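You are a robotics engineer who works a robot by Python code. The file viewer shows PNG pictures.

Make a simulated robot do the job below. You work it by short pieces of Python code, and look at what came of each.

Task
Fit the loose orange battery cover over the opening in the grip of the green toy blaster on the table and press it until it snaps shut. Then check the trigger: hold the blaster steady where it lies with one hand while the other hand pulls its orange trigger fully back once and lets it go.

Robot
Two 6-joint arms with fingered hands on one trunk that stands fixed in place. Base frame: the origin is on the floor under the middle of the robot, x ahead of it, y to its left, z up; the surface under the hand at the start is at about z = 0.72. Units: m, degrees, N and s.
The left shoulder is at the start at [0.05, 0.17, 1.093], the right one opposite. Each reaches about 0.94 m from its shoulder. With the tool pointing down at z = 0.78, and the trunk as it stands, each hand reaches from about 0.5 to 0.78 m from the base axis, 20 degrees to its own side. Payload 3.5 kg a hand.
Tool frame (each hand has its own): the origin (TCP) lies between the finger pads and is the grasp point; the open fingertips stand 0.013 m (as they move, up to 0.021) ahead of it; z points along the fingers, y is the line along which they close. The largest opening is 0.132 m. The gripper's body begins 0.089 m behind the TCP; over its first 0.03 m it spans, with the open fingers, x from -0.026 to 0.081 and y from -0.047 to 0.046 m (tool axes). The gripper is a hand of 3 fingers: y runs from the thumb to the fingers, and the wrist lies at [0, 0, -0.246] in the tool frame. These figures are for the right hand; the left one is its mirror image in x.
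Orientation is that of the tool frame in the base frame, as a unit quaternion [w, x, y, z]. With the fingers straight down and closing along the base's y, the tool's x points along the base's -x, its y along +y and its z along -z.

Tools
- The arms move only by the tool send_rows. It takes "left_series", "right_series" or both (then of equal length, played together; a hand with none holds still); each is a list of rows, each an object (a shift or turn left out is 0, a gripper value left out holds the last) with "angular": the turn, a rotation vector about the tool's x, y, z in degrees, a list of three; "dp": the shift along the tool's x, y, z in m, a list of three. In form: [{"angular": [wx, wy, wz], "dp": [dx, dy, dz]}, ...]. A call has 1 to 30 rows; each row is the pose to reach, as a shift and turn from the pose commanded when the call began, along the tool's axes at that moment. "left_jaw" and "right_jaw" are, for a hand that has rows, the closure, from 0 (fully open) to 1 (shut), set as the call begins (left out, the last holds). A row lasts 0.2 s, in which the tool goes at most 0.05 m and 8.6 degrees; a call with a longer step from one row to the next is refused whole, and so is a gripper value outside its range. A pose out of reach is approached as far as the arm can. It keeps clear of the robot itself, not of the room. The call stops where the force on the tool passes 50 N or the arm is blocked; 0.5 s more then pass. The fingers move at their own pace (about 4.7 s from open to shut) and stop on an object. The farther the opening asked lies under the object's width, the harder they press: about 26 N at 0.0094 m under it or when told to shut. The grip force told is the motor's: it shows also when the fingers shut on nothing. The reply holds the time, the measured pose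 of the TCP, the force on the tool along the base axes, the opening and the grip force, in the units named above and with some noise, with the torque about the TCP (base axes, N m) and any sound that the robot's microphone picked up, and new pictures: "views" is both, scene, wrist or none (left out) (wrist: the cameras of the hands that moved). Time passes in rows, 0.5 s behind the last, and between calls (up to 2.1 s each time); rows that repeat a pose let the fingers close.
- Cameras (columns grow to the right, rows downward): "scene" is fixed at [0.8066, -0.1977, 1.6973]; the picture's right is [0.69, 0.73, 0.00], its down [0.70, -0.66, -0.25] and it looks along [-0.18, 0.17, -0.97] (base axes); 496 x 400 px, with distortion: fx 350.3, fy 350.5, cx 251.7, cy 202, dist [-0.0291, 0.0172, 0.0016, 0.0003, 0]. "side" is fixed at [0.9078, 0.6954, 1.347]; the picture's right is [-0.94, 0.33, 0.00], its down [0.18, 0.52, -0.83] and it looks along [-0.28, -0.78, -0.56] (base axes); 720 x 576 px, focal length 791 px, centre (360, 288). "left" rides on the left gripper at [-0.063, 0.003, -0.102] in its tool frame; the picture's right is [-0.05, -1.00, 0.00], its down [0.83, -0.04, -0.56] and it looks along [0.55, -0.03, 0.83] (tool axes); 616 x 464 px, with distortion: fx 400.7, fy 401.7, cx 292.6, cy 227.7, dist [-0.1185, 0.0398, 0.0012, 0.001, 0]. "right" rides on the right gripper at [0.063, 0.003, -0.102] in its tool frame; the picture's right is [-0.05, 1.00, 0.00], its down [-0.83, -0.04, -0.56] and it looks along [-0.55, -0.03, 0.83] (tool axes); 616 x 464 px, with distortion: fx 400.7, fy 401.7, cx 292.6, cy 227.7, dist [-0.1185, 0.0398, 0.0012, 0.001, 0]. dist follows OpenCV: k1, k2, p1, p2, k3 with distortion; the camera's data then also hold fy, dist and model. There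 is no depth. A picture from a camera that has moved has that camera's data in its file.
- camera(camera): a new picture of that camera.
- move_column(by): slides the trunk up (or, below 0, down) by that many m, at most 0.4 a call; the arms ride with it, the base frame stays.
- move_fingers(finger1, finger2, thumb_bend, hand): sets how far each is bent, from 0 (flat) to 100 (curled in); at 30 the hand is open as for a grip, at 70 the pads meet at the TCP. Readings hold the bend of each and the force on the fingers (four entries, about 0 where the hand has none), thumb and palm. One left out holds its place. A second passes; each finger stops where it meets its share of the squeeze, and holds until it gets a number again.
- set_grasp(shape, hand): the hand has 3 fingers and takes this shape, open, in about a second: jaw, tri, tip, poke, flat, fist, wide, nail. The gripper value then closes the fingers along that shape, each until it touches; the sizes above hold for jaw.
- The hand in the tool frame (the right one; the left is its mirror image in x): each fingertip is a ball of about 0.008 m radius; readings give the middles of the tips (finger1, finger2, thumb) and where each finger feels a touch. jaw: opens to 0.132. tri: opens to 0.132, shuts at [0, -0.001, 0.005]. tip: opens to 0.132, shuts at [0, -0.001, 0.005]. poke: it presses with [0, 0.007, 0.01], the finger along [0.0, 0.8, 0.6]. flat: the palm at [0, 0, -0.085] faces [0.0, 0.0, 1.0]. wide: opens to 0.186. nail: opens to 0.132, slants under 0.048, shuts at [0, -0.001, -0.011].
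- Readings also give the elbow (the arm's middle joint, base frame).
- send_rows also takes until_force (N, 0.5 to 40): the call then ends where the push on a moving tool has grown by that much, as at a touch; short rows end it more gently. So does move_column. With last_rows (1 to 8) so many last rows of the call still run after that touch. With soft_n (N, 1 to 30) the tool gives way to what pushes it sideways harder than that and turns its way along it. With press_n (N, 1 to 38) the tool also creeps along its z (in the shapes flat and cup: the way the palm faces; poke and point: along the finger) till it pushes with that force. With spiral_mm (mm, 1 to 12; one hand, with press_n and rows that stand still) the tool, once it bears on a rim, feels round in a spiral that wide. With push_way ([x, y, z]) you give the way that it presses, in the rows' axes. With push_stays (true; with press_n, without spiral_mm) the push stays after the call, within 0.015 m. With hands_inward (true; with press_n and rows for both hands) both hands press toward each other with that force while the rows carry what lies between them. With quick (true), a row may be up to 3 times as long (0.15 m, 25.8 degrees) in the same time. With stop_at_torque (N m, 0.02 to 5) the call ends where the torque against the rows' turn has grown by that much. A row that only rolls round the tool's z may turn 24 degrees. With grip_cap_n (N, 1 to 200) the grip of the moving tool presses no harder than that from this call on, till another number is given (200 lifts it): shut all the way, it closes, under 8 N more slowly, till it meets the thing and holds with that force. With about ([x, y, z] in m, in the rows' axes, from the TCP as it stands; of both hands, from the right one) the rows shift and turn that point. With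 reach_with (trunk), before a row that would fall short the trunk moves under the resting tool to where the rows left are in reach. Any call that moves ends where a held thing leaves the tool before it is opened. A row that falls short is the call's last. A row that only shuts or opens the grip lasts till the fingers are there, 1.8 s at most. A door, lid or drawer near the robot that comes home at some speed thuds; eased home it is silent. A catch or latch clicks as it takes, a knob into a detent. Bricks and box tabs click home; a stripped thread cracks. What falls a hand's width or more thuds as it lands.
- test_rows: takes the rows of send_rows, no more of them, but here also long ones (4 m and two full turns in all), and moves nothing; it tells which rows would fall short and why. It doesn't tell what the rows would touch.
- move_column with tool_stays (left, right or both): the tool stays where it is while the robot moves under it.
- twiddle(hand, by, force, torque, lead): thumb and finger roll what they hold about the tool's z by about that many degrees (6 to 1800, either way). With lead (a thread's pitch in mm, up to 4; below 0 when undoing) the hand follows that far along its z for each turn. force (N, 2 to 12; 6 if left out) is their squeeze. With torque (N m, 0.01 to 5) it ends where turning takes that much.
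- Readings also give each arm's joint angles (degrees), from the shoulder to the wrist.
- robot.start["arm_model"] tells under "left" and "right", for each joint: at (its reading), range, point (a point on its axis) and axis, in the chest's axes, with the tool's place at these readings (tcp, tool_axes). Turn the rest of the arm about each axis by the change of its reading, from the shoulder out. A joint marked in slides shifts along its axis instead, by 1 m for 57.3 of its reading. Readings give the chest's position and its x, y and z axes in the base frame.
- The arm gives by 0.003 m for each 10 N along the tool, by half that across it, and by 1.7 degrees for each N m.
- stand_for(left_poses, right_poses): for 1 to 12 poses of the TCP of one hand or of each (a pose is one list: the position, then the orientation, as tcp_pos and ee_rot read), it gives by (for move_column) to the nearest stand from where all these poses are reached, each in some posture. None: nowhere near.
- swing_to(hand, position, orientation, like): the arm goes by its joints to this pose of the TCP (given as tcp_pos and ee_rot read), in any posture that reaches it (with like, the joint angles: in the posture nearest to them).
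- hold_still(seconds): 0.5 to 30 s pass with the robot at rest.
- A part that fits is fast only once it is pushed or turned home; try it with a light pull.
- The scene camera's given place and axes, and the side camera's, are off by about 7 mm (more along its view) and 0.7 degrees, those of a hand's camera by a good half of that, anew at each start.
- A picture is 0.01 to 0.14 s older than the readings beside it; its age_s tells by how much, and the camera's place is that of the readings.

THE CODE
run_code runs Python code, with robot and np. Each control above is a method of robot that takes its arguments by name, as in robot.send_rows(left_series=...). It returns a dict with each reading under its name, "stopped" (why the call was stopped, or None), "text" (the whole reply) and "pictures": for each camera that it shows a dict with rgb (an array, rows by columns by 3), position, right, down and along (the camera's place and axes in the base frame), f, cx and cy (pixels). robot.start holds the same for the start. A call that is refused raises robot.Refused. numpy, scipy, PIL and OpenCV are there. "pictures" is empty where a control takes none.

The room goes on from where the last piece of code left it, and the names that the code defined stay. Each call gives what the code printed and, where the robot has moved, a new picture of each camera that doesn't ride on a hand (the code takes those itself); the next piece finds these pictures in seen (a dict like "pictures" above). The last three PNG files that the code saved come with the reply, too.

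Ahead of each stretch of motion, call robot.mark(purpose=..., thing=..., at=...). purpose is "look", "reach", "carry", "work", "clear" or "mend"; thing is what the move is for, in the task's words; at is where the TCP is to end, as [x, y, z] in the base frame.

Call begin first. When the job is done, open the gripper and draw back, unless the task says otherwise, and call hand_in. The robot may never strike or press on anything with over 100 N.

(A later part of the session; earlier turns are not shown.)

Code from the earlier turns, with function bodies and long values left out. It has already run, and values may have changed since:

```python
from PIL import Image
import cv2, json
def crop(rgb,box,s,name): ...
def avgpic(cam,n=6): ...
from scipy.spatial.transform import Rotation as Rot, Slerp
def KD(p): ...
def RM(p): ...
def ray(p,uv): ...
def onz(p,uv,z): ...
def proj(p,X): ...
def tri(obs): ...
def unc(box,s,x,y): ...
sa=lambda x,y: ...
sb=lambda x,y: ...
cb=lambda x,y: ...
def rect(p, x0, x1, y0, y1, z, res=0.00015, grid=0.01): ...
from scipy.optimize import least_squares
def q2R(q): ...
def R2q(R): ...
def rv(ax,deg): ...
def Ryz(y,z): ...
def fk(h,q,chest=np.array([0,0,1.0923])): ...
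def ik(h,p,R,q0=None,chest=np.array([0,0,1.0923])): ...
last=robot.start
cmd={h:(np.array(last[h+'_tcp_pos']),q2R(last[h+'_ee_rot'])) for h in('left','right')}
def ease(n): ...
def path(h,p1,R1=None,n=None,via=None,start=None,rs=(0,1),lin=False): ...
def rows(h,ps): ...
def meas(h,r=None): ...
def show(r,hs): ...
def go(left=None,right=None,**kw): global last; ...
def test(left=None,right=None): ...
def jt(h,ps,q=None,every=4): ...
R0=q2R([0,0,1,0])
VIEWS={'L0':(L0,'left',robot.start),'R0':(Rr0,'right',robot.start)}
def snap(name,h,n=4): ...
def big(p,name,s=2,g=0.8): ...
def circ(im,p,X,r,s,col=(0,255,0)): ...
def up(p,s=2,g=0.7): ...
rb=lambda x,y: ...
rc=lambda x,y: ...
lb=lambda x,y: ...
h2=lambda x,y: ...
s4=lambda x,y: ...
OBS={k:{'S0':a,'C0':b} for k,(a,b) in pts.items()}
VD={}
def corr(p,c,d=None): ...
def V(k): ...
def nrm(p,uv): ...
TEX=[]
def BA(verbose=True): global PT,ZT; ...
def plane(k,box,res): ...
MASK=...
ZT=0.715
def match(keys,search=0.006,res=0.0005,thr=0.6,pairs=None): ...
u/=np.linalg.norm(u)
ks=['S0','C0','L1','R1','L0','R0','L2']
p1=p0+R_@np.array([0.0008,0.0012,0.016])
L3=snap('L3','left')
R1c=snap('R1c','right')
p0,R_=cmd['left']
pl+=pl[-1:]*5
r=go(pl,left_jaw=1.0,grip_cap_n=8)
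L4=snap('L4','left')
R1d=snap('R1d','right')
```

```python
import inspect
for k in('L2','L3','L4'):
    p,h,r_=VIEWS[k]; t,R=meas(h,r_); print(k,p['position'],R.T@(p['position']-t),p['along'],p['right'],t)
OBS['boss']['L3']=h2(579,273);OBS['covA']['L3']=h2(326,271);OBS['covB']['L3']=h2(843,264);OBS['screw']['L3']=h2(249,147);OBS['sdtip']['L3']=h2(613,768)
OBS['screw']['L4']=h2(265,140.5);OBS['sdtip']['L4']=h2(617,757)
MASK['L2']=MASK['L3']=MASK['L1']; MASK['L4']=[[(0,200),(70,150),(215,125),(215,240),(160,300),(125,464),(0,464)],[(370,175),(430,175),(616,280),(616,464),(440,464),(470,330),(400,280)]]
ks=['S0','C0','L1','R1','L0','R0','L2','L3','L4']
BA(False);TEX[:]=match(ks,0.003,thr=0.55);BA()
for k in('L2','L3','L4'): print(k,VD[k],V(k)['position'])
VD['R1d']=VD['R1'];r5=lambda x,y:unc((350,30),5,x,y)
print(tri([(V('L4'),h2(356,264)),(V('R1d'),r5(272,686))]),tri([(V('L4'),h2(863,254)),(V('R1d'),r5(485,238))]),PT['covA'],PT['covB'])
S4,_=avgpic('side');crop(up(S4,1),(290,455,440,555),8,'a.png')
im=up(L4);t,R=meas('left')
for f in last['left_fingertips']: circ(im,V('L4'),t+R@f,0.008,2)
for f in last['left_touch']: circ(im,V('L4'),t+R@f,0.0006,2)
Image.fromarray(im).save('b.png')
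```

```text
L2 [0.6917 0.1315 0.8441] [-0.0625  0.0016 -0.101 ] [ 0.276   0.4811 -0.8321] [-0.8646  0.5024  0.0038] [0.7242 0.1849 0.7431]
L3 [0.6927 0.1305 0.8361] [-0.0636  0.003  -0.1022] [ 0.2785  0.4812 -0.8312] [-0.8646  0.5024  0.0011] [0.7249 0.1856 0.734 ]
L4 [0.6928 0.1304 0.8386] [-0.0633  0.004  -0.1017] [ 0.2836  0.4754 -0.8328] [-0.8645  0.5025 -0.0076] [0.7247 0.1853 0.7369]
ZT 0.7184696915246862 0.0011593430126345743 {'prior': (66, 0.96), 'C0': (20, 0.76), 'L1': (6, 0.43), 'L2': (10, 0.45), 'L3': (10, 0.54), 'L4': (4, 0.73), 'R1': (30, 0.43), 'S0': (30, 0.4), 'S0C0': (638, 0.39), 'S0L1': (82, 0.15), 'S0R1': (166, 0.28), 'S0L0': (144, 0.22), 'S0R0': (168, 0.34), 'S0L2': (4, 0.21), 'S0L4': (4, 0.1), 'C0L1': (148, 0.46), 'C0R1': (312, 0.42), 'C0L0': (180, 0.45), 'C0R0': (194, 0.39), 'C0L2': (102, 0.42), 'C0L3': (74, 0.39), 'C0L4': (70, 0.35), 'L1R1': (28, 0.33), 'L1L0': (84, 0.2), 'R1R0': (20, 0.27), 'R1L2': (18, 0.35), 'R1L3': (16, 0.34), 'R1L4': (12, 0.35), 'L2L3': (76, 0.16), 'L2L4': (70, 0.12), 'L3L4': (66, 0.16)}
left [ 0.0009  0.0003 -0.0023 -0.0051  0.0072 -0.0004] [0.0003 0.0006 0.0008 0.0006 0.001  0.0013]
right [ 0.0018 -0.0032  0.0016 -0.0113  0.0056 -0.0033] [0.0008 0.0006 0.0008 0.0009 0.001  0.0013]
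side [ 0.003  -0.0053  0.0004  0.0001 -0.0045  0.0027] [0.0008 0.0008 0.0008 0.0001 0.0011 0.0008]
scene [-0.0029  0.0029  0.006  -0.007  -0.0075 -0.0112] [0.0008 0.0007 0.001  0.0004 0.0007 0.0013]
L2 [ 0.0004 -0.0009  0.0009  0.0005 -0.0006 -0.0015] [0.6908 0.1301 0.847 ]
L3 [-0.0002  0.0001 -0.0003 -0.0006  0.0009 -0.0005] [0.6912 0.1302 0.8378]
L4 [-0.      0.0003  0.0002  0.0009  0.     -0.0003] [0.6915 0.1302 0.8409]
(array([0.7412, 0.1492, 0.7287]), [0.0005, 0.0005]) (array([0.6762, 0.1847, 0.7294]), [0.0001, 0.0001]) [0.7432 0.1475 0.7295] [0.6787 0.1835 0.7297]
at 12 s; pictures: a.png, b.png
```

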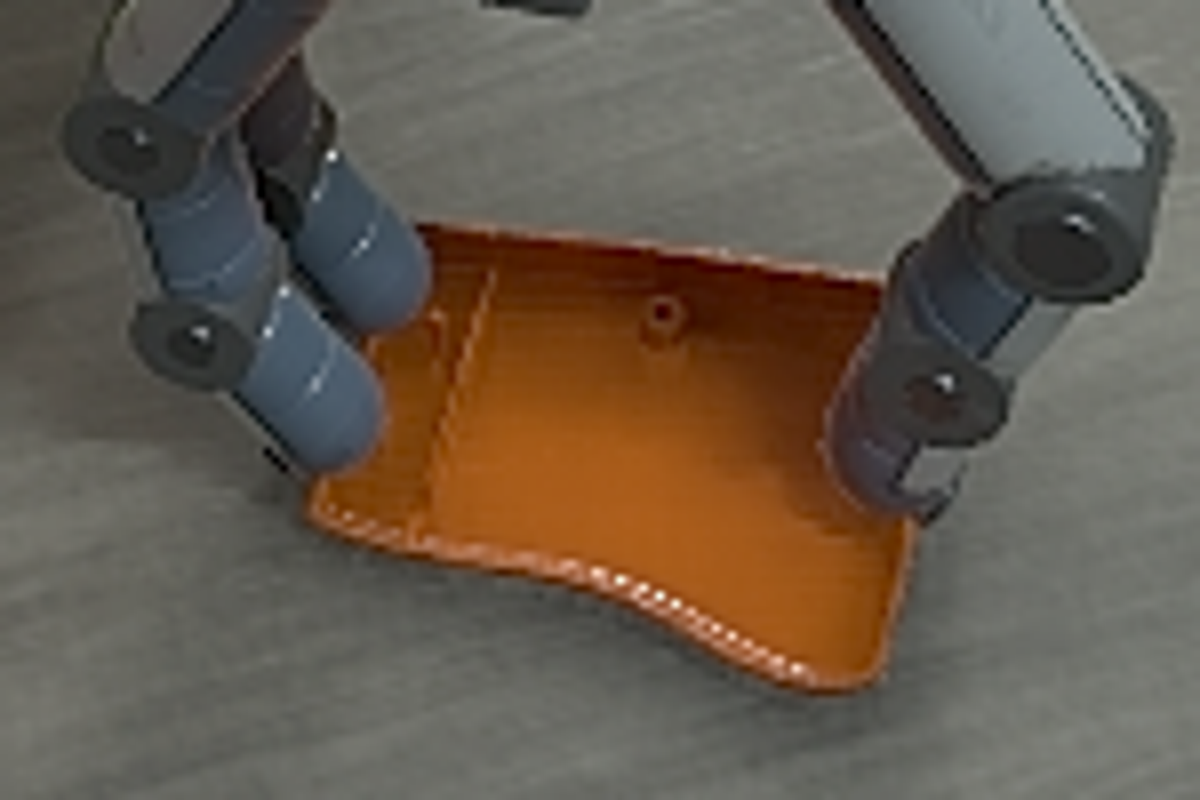

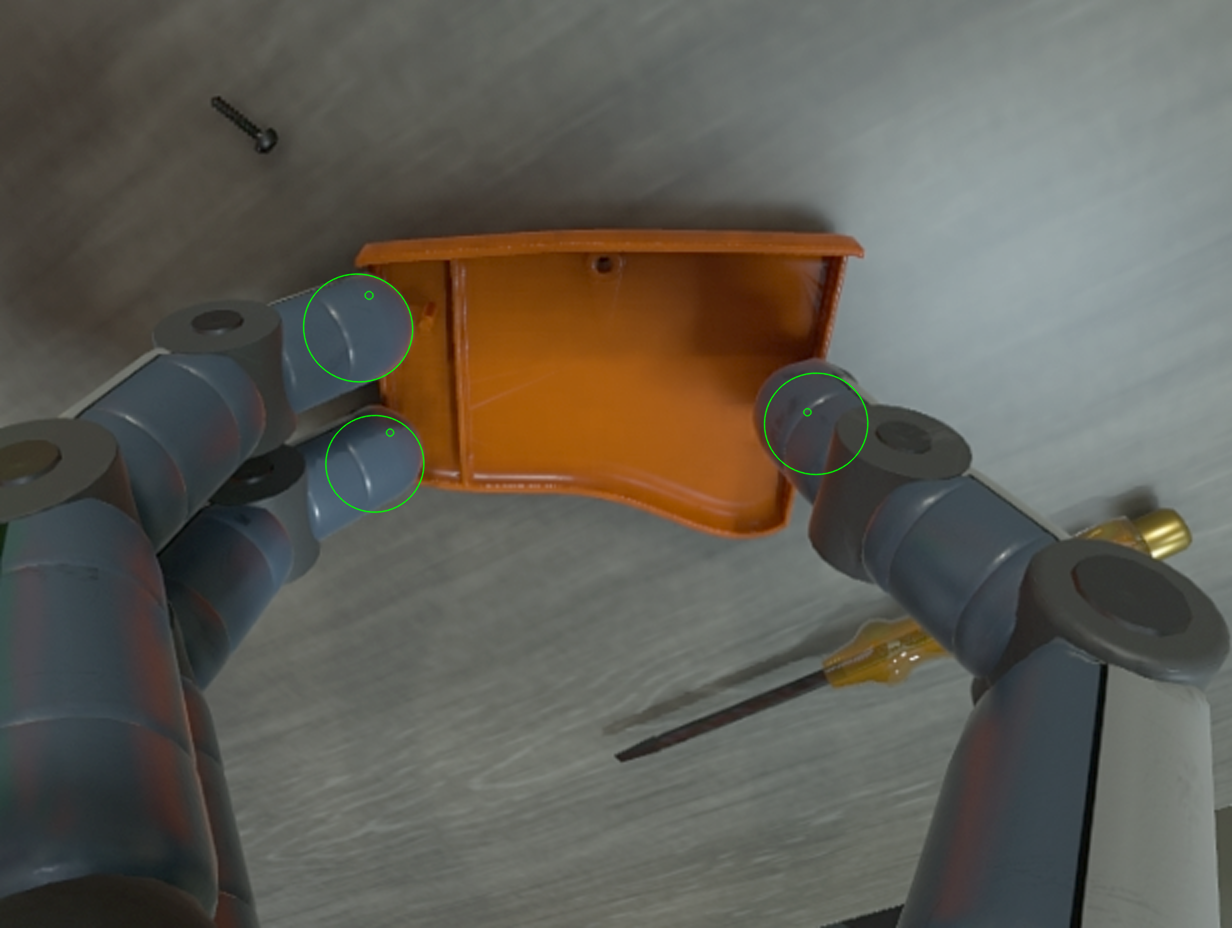

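```python
p0,R_=cmd['left']
robot.mark(purpose='carry',thing='orange battery cover',at=(p0+[0,0,0.012]).tolist())
pl=path('left',p0+[0,0,0.012],None,7)
r=go(pl)
L5=snap('L5','left');Image.fromarray(up(L5)).save('a.png')
R1e=snap('R1e','right');crop(up(R1e,1),(350,30,520,230),5,'b.png')
S5,_=avgpic('side');crop(up(S5,1),(290,455,440,555),8,'c.png')
```

```text
t 14.0 stopped None {"left joints allow a turn about the tool's z of": [130.0, -200.0], 'chest position': [0.0002, -0.0003, 1.0923]}
left {'tcp_pos': [0.7243, 0.1848, 0.745], 'ee_rot': [0.002, 0.879, 0.476, 0.0], 'wrist_force': [0.3, 1.0, 0.6], 'torque': [-0.01, 0.01, 0.0], 'finger_gap': 0.0543, 'gripper_force': 8.3, 'shape': 'jaw', 'bend': [55.0, 55.0, 53.0], 'finger forces': [3.3, 3.7, 0.0, 0.1, 7.0, 0.1], 'fingertips': [[-0.0122, 0.0336, 0.0052], [0.0123, 0.0332, 0.0051], [-0.0004, -0.0368, 0.0034]], 'touch': [[-0.0142, 0.0333, 0.0118], [0.0088, 0.0331, 0.0121], [0.0031, -0.0405, 0.0126]], 'joint angles': [1.4, 81.6, 0.0, 14.9, 0.2, -81.3, -34.6]}
  cmd [0.7249 0.1856 0.7452]
at 14 s; pictures: scene, side, a.png, b.png, c.png
```

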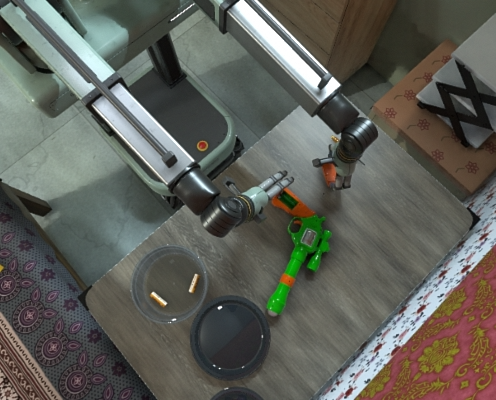

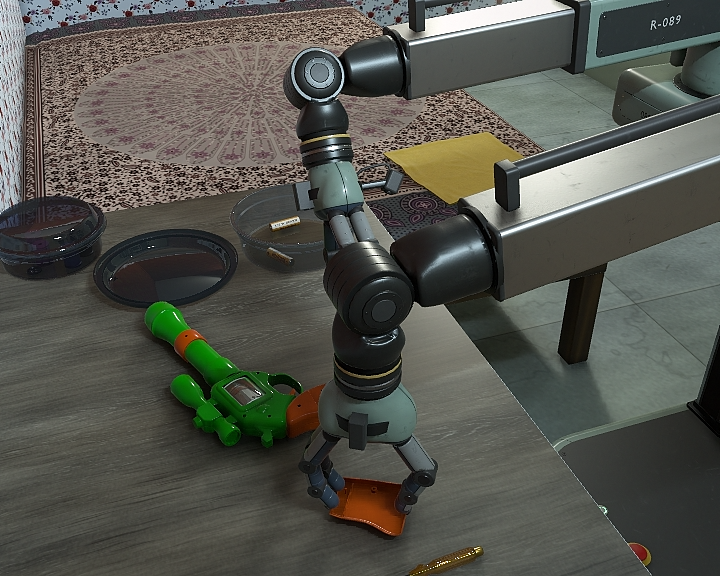

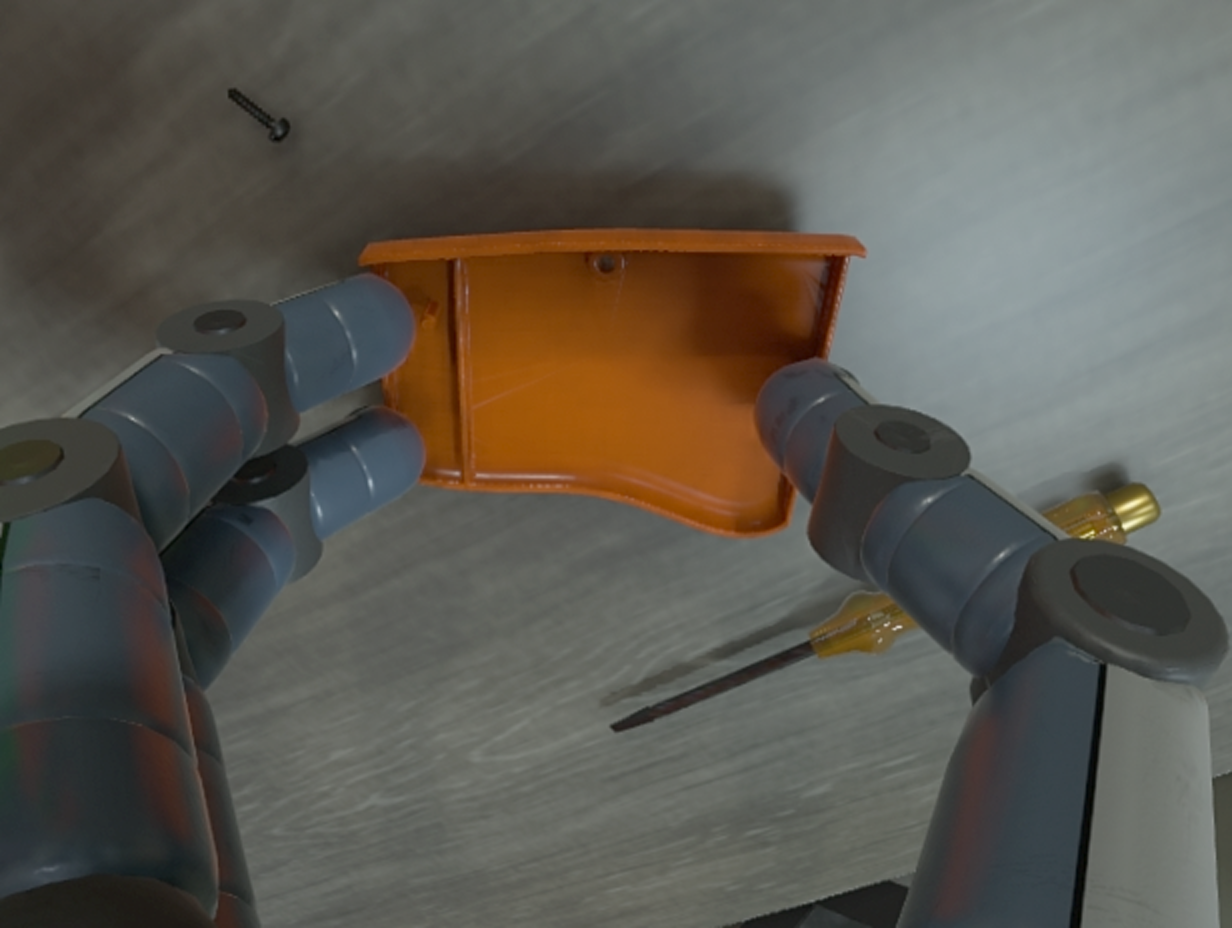

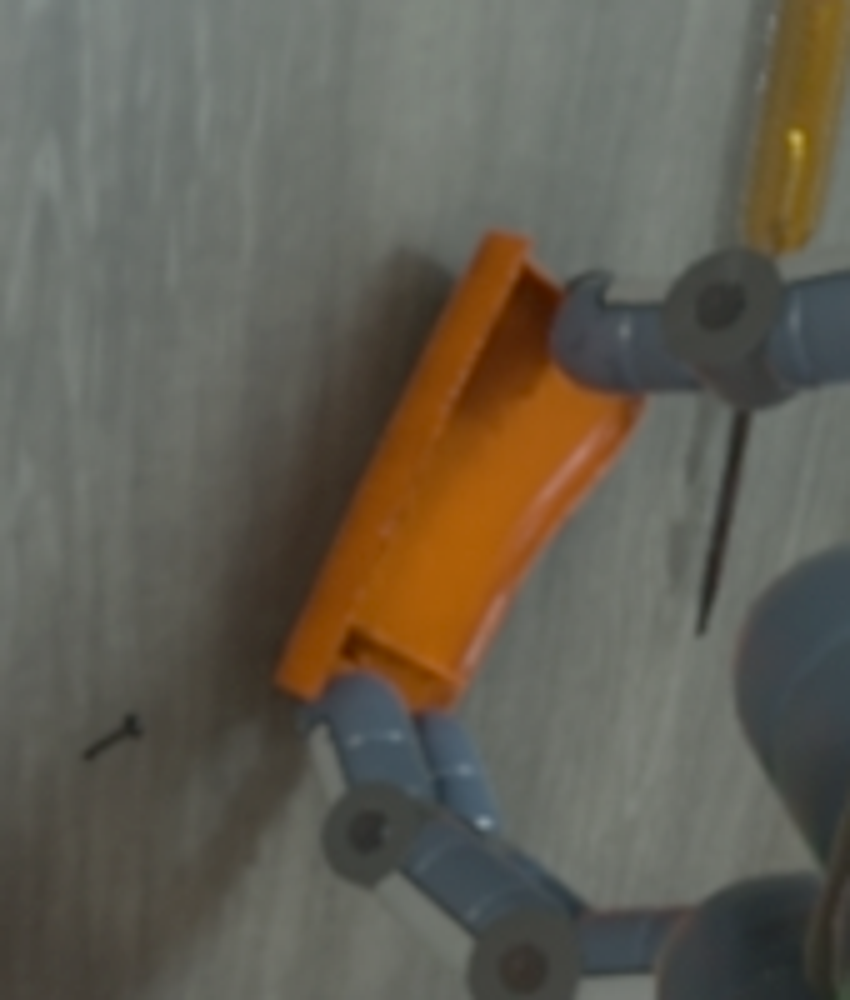

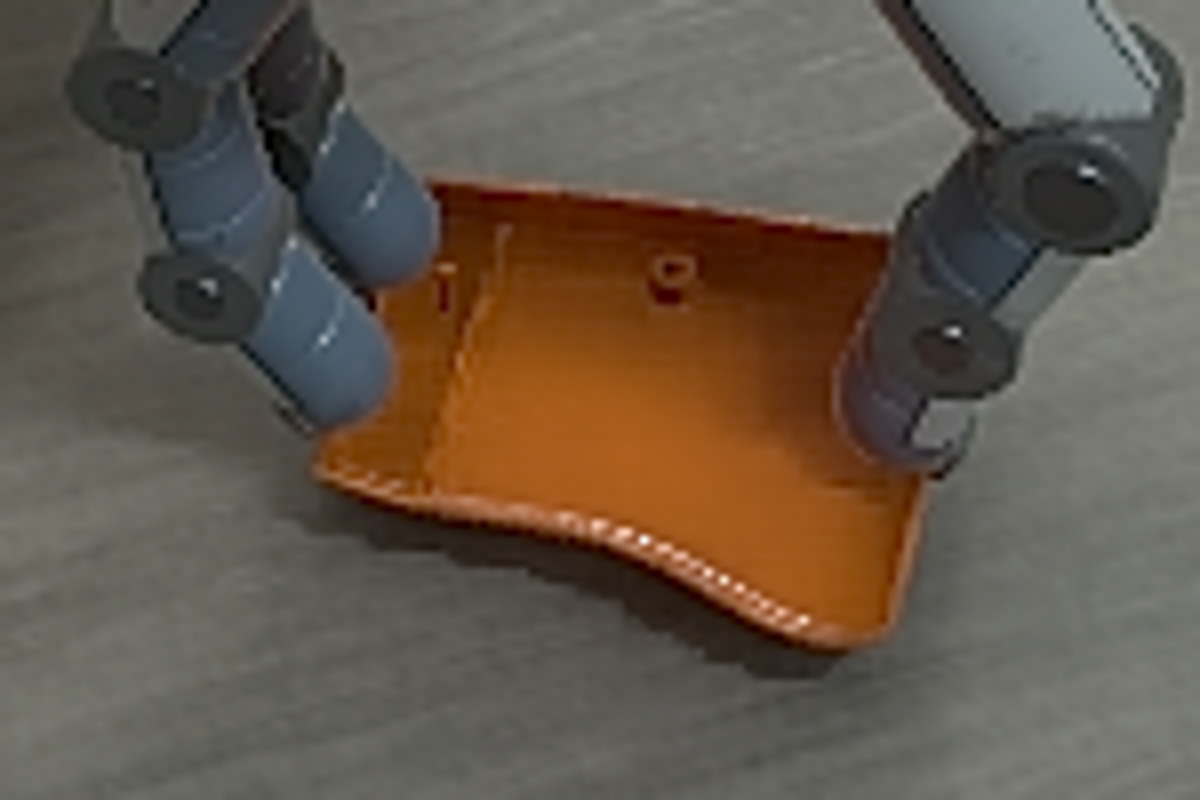

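```python
# cover model from its first pose on the table: axes u (wide->narrow), w (skirt->curved), d (outer face->rim)
Rc=np.array([u,[-u[1],u[0],0],[0,0,1]]).T; Oc=np.array([PT['boss'][0],PT['boss'][1],ZT])
CM={k:Rc.T@(PT[k]-Oc) for k in('covA','covB','boss')}
def omask(rgb):
    f=rgb.astype(np.float32); return (f[...,0]-f[...,2])/(f[...,0]+f[...,2]+20)
def outline(p,seed,thr=0.33):
    m=cv2.resize(omask(p['rgb']),None,fx=4,fy=4,interpolation=cv2.INTER_CUBIC)>thr
    cs,_=cv2.findContours(m.astype(np.uint8),cv2.RETR_EXTERNAL,cv2.CHAIN_APPROX_NONE)
    c=[c for c in cs if cv2.pointPolygonTest(c,(seed[0]*4,seed[1]*4),False)>0][0][:,0]
    return (c+.5)/4-.5
ol=outline(L3,(300,190))[::25]
OUT=np.array([Rc.T@(onz(V('L3'),q,ZT+0.0052)-Oc) for q in ol])
print(CM);print(np.round(OUT[::2,:2]*1000,1).tolist())
RLh=Ryz([1,0,0],[0,-1,0]); HL=np.array([0.65,0.13,0.87])
p0,_=cmd['left']
pl=path('left',HL,RLh,26,via=[p0+[0,0,0.09]],rs=(0.06,1))
RRh=rv([0,1,0],3.1)@rv([1,0,0],90)@R0
pr=path('right',[0.652,0.072,0.87],RRh,26)
print(RRh)
test(pl,pr);jt('left',pl,every=6);
```

```text
{'covA': array([ 0.0364, -0.0013,  0.011 ]), 'covB': array([-0.0373, -0.0063,  0.0113]), 'boss': array([0.    , 0.    , 0.0048])}
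[[-2.6, -6.3], [1.1, -6.0], [4.7, -5.7], [8.4, -5.4], [12.0, -5.1], [15.7, -4.7], [19.4, -4.4], [23.1, -4.0], [26.8, -3.6], [30.6, -3.2], [34.4, -2.6], [37.9, -0.4], [36.6, 2.1], [36.7, 6.1], [36.7, 10.4], [36.7, 14.7], [36.8, 19.3], [36.7, 24.0], [36.7, 28.8], [36.6, 33.9], [36.4, 39.2], [33.6, 42.3], [29.1, 43.1], [24.7, 43.8], [20.2, 43.9], [15.7, 43.9], [11.2, 43.8], [6.7, 43.5], [2.2, 43.8], [-2.3, 44.3], [-6.9, 45.5], [-11.6, 47.2], [-16.4, 49.1], [-21.2, 51.0], [-26.1, 52.3], [-30.9, 52.4], [-35.4, 50.9], [-37.5, 46.0], [-37.5, 40.3], [-37.4, 34.8], [-37.4, 29.5], [-37.3, 24.5], [-37.2, 19.6], [-37.6, 14.9], [-37.6, 10.4], [-37.5, 6.0], [-37.2, 1.8], [-37.0, -2.2], [-39.3, -4.3], [-35.8, -6.7], [-31.9, -7.1], [-28.1, -7.1], [-24.4, -7.0], [-20.7, -6.8], [-17.0, -6.7], [-13.3, -6.6], [-9.6, -6.4], [-6.0, -6.4]]
[[-0.9985  0.0541 -0.    ]
 [ 0.      0.      1.    ]
 [ 0.0541  0.9985 -0.    ]]
left hand would fall short: row 10, 11, 12, 13, 14, 15, 16, 17 (row 10: joint 3 at its end (1 is at the shoulder); short by 0.004 m and 3.0 degrees; another posture of the arm reaches the last pose; with reach_with the robot looks for a place from which the rows are in reach)
left fingertips at the last pose, as now bent (base frame): [[0.684, 0.125, 0.883], [0.683, 0.125, 0.859], [0.613, 0.125, 0.871]]
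right fingertips at the last pose, as now bent (base frame): [[0.644, 0.077, 0.945], [0.668, 0.077, 0.943], [0.648, 0.076, 0.795]]
left 0 [  1.5  81.5  -0.   14.9   0.3 -81.  -34.7]
left 6 [  4.9  83.6  -0.   15.4  10.1 -86.8 -35.9]
left 12 [  13.7   82.7   -0.    16.6   39.1 -100.   -33.1]
left 18 [  18.5   75.9   -0.    15.8   68.3 -106.9  -24.7]
left 24 [  19.    70.8    0.    14.5   83.2 -107.9  -20.5]
left 25 [  19.    70.6    0.    14.5   83.5 -107.9  -20.4]
at 14 s; pictures: scene, side
```

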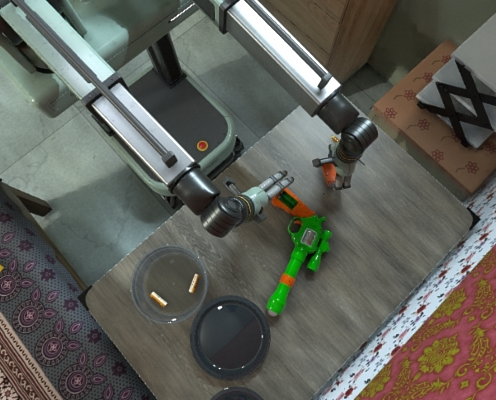

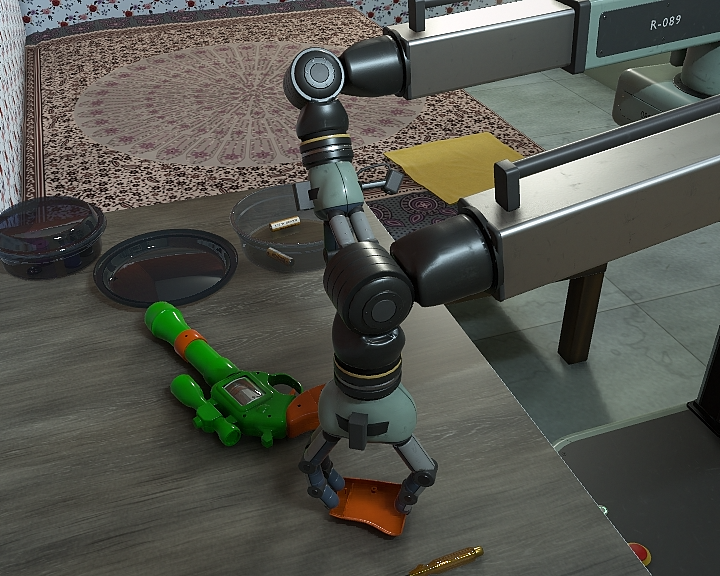

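```python
HL=np.array([0.645,0.13,0.87])
pl=path('left',HL,RLh,26,via=[p0+[-0.005,0,0.06],[0.65,0.145,0.86]],rs=(0.08,1))
RRh=rv([0,1,0],4.2)@rv([1,0,0],90)@R0
pr=path('right',[0.647,0.075,0.87],RRh,26)
txt=robot.test_rows(left_series=rows('left',pl),right_series=rows('right',pr))['text'];print(txt)
if 'every row is in reach' in txt:
    robot.mark(purpose='carry',thing='orange battery cover',at=HL.tolist())
    r=go(pl,pr,right_jaw=0.45)
    L6=snap('L6','left');Image.fromarray(up(L6)).save('a.png')
    R6=snap('R6','right');Image.fromarray(up(R6)).save('b.png')
    S6,_=avgpic('side');crop(up(S6,1),(320,230,480,400),6,'c.png')
```

```text
every row is in reach
left fingertips at the last pose, as now bent (base frame): [[0.679, 0.125, 0.883], [0.679, 0.124, 0.859], [0.608, 0.125, 0.87]]
right fingertips at the last pose, as now bent (base frame): [[0.641, 0.08, 0.945], [0.664, 0.08, 0.943], [0.641, 0.079, 0.795]]
t 20.2 stopped None {"left joints allow a turn about the tool's z of": [150.0, -190.0], "right joints allow a turn about the tool's z of": [270.0, -60.0], 'chest position': [0.0001, -0.0001, 1.0923]}
left {'tcp_pos': [0.646, 0.1278, 0.8707], 'ee_rot': [-0.5, -0.5, -0.5, 0.501], 'wrist_force': [-0.9, 0.6, -1.2], 'torque': [0.0, -0.03, 0.0], 'finger_gap': 0.0541, 'gripper_force': 7.7, 'shape': 'jaw', 'bend': [55.0, 55.0, 53.0], 'finger forces': [2.9, 3.3, 0.1, 0.0, 6.2, 0.0], 'fingertips': [[-0.0127, 0.033, 0.0047], [0.0123, 0.0332, 0.0051], [-0.0004, -0.0368, 0.0034]], 'touch': [[-0.0137, 0.0329, 0.0137], [0.0095, 0.0326, 0.0139], [0.002, -0.0414, 0.0131]], 'joint angles': [19.0, 70.6, 0.0, 14.2, 83.5, -107.8, -20.4]}
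  cmd [0.645 0.13  0.87 ]
right {'tcp_pos': [0.6469, 0.0758, 0.8704], 'ee_rot': [-0.026, 0.026, 0.706, 0.708], 'wrist_force': [0.2, -0.7, 0.4], 'torque': [-0.04, 0.02, -0.01], 'finger_gap': 0.073, 'gripper_force': 0.0, 'shape': 'jaw', 'bend': [48.0, 48.0, 48.0], 'finger forces': [0.1, 0.0, 0.1, 0.0, 0.0, 0.0], 'fingertips': [[0.0118, 0.0446, 0.0051], [-0.0123, 0.0438, 0.0044], [0.0, -0.0463, 0.0038]], 'joint angles': [0.1, 69.6, 0.0, 12.4, 90.0, -90.1, -106.2]}
  cmd [0.647 0.075 0.87 ]
at 20 s; pictures: scene, side, a.png, b.png, c.png
```

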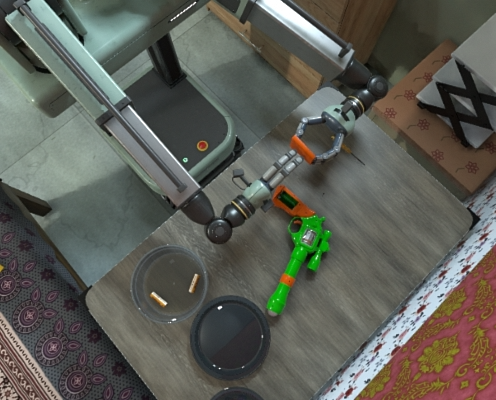

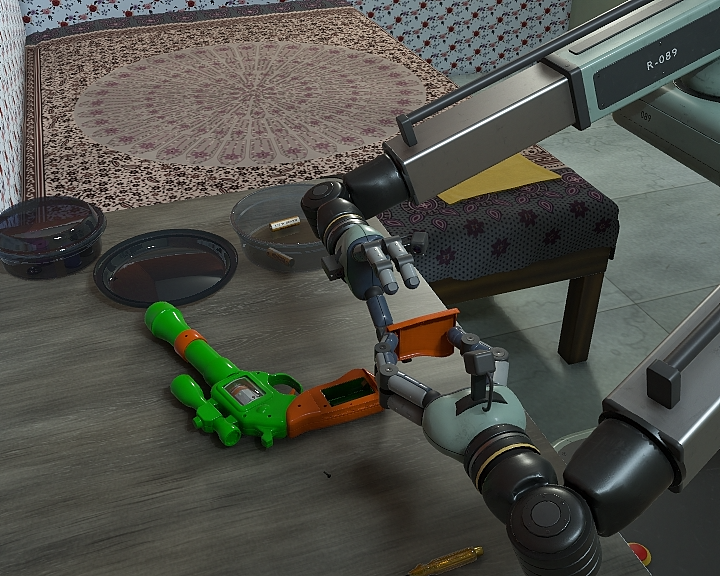

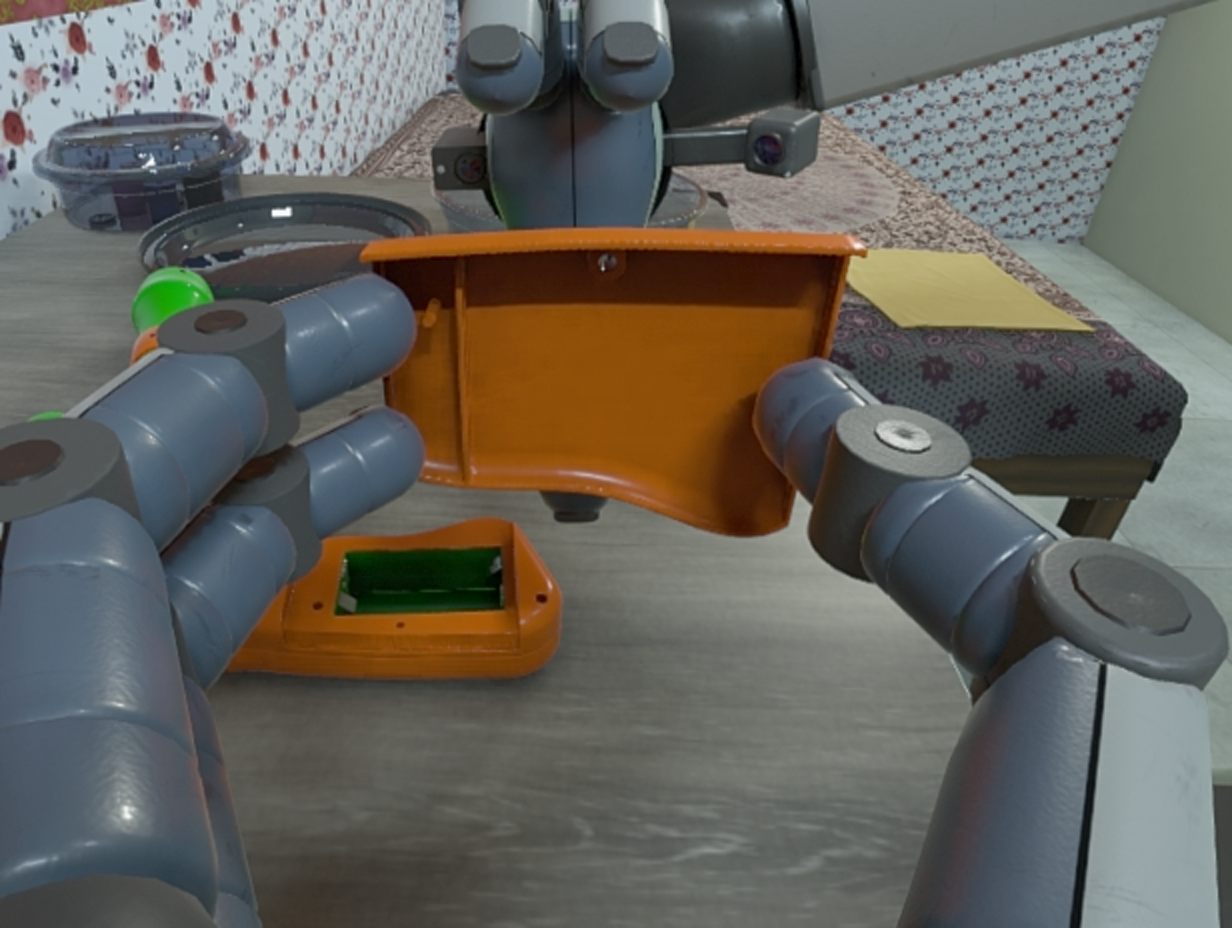

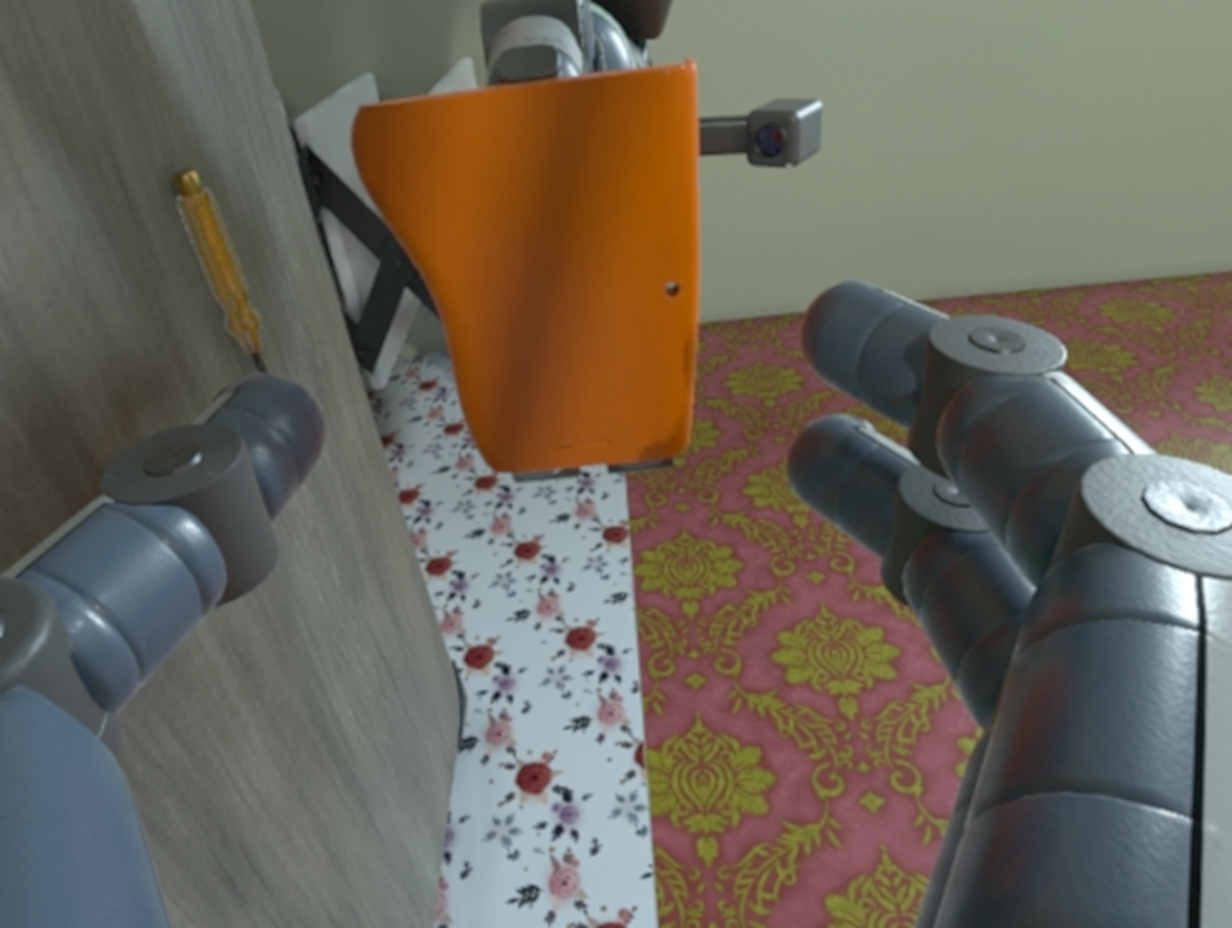

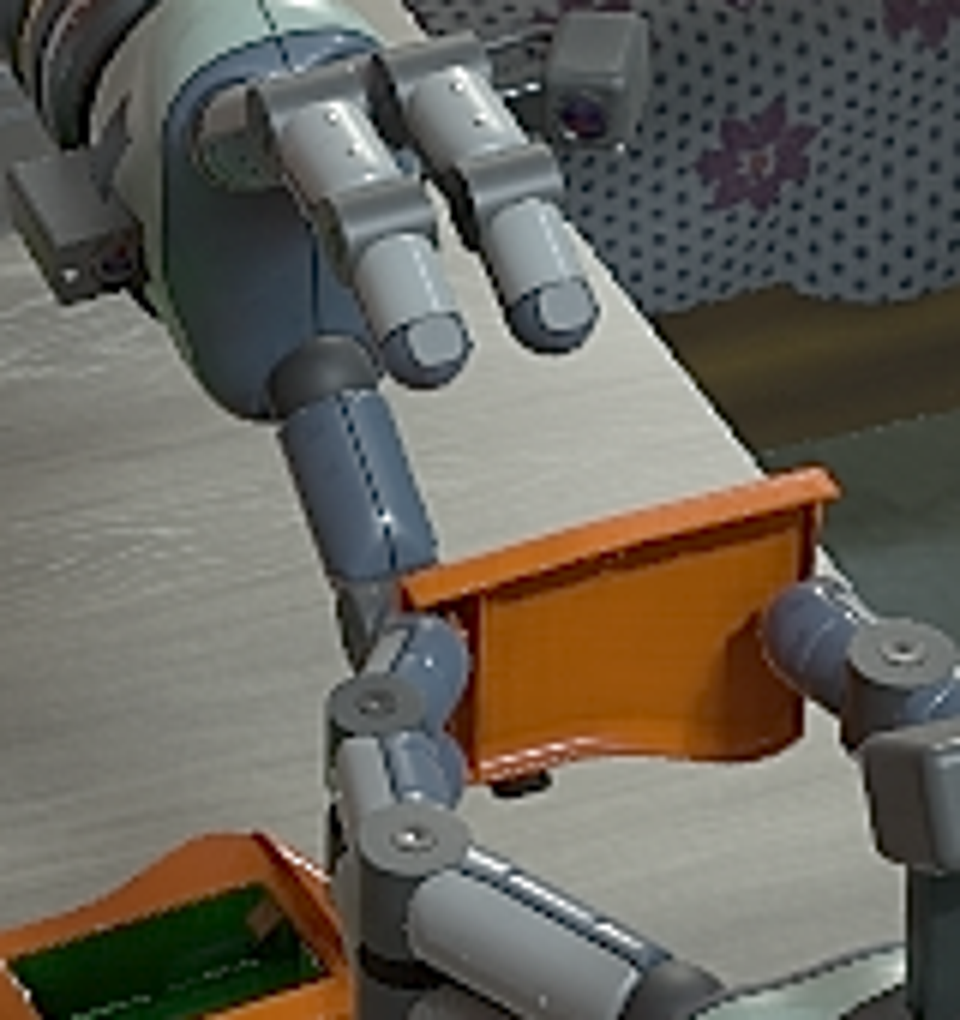

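```python
for k,v in {'hole2':(317.5,606),'hole5':(400,625),'hole3':(541.5,598),'bay1':(346,552),'bay2':(501,547),'bay3':(505,610),'bay4':(335,615)}.items(): OBS[k]['L6']=h2(*v)
BA()
print(VD['L6'])
def fitpose(obs,O,R,free=range(6)):
    free=list(free)
    def mk(x):
        y=np.zeros(6);y[free]=x;return O+R@y[:3],R@Rot.from_rotvec(y[3:]).as_matrix()
    def f(x):
        o,r_=mk(x);return np.concatenate([proj(p,o+r_@X)[0]-uv for p,X,uv in obs])
    s=least_squares(f,np.zeros(len(free)),x_scale=1e-3);print('res',np.round(s.fun,2),'x',s.x);return mk(s.x)
Oc=np.array([PT['boss'][0],PT['boss'][1],ZT]);CM={k:Rc.T@(PT[k]-Oc) for k in('covA','covB','boss')}
O4,R4=fitpose([(V('L4'),CM['covA'],h2(356,263)),(V('L4'),CM['covB'],h2(863,254)),(V('L4'),CM['boss'],h2(603.5,265))],Oc,Rc,[0,1,5])
def carry(O,R,a,b):
    M=RM(b)@RM(a).T; return b['position']+M@(O-a['position']),M@R
O6,Rc6=carry(O4,R4,V('L4'),V('L6'))
O6,Rc6=fitpose([(V('L6'),CM['covA'],h2(360,261)),(V('L6'),CM['covB'],h2(867,254)),(V('L6'),CM['boss'],h2(607,264))],O6,Rc6,[0,1,5])
print(O6,Rc6)
tR,RR=meas('right'); tRc=R6['position']-RR@np.array([0.0627,0.0031,-0.1018]);print(tR,tRc)
def dots(im,p,X,s=2,col=(0,255,0),r=1.2):
    for q in proj(p,X): cv2.circle(im,tuple(int(v) for v in np.round(((q+.5)*s-.5)*16)),int(r*16),col,-1,cv2.LINE_AA,4)
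im=up(R6);dots(im,V('R6'),O6+OUT@Rc6.T);dots(im,V('R6'),O6+np.array([[0,0,0],CM['covA'],CM['covB']])@Rc6.T,col=(0,0,255),r=2)
for f in last['right_fingertips']: circ(im,V('R6'),tRc+RR@f,0.008,2)
Image.fromarray(im).save('a.png')
im=up(L6);dots(im,V('L6'),O6+OUT@Rc6.T)
for f in last['right_fingertips']: circ(im,V('L6'),tRc+RR@f,0.008,2)
Image.fromarray(im).save('b.png')
im=up(S6,6);dots(im,V('S0'),O6+OUT@Rc6.T,6);dots(im,V('S0'),O6+np.array([[0,0,0],CM['covA'],CM['covB']])@Rc6.T,6,col=(0,0,255),r=2)
for f in last['right_fingertips']: circ(im,V('S0'),tRc+RR@f,0.008,6)
Image.fromarray(im[230*6:400*6,320*6:480*6]).save('c.png')
```

```text
ZT 0.7200422046412944 0.0004456907411730022 {'prior': (72, 0.97), 'C0': (20, 0.76), 'L1': (6, 0.45), 'L2': (10, 0.45), 'L3': (10, 0.55), 'L4': (4, 0.73), 'L6': (14, 0.35), 'R1': (30, 0.44), 'S0': (30, 0.46), 'S0C0': (638, 0.39), 'S0L1': (82, 0.15), 'S0R1': (166, 0.28), 'S0L0': (144, 0.22), 'S0R0': (168, 0.34), 'S0L2': (4, 0.19), 'S0L4': (4, 0.09), 'C0L1': (148, 0.46), 'C0R1': (312, 0.42), 'C0L0': (180, 0.45), 'C0R0': (194, 0.38), 'C0L2': (102, 0.42), 'C0L3': (74, 0.39), 'C0L4': (70, 0.36), 'L1R1': (28, 0.33), 'L1L0': (84, 0.19), 'R1R0': (20, 0.27), 'R1L2': (18, 0.35), 'R1L3': (16, 0.34), 'R1L4': (12, 0.35), 'L2L3': (76, 0.15), 'L2L4': (70, 0.12), 'L3L4': (66, 0.16)}
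left [ 0.0011  0.001  -0.0035 -0.0052  0.0061  0.0009] [0.0003 0.0003 0.0003 0.0006 0.0008 0.0011]
right [ 0.0026 -0.0031  0.0003 -0.0117  0.0048 -0.0021] [0.0006 0.0005 0.0005 0.0008 0.001  0.0012]
side [ 0.0022 -0.0065  0.0004  0.     -0.0032  0.0036] [0.0007 0.0003 0.0008 0.0001 0.0009 0.0006]
scene [-0.0034  0.0021  0.0055 -0.007  -0.0071 -0.0096] [0.0007 0.0006 0.001  0.0004 0.0006 0.0011]
[ 0.0002  0.0001 -0.      0.0003 -0.0004  0.0006]
res [ 0.32 -0.08 -0.2  -0.07 -0.12  0.06] x [-0.0025 -0.0002  0.0082]
res [ 0.16 -0.07 -0.19 -0.07  0.04  0.08] x [-0.0006 -0.0002 -0.0038]
[0.641  0.1119 0.891 ] [[ 1.     -0.0062  0.007 ]
 [-0.007   0.0001  1.    ]
 [-0.0062 -1.      0.    ]]
[0.6469 0.0758 0.8704] [0.6468 0.0768 0.8713]
at 20 s; pictures: a.png, b.png, c.png
```

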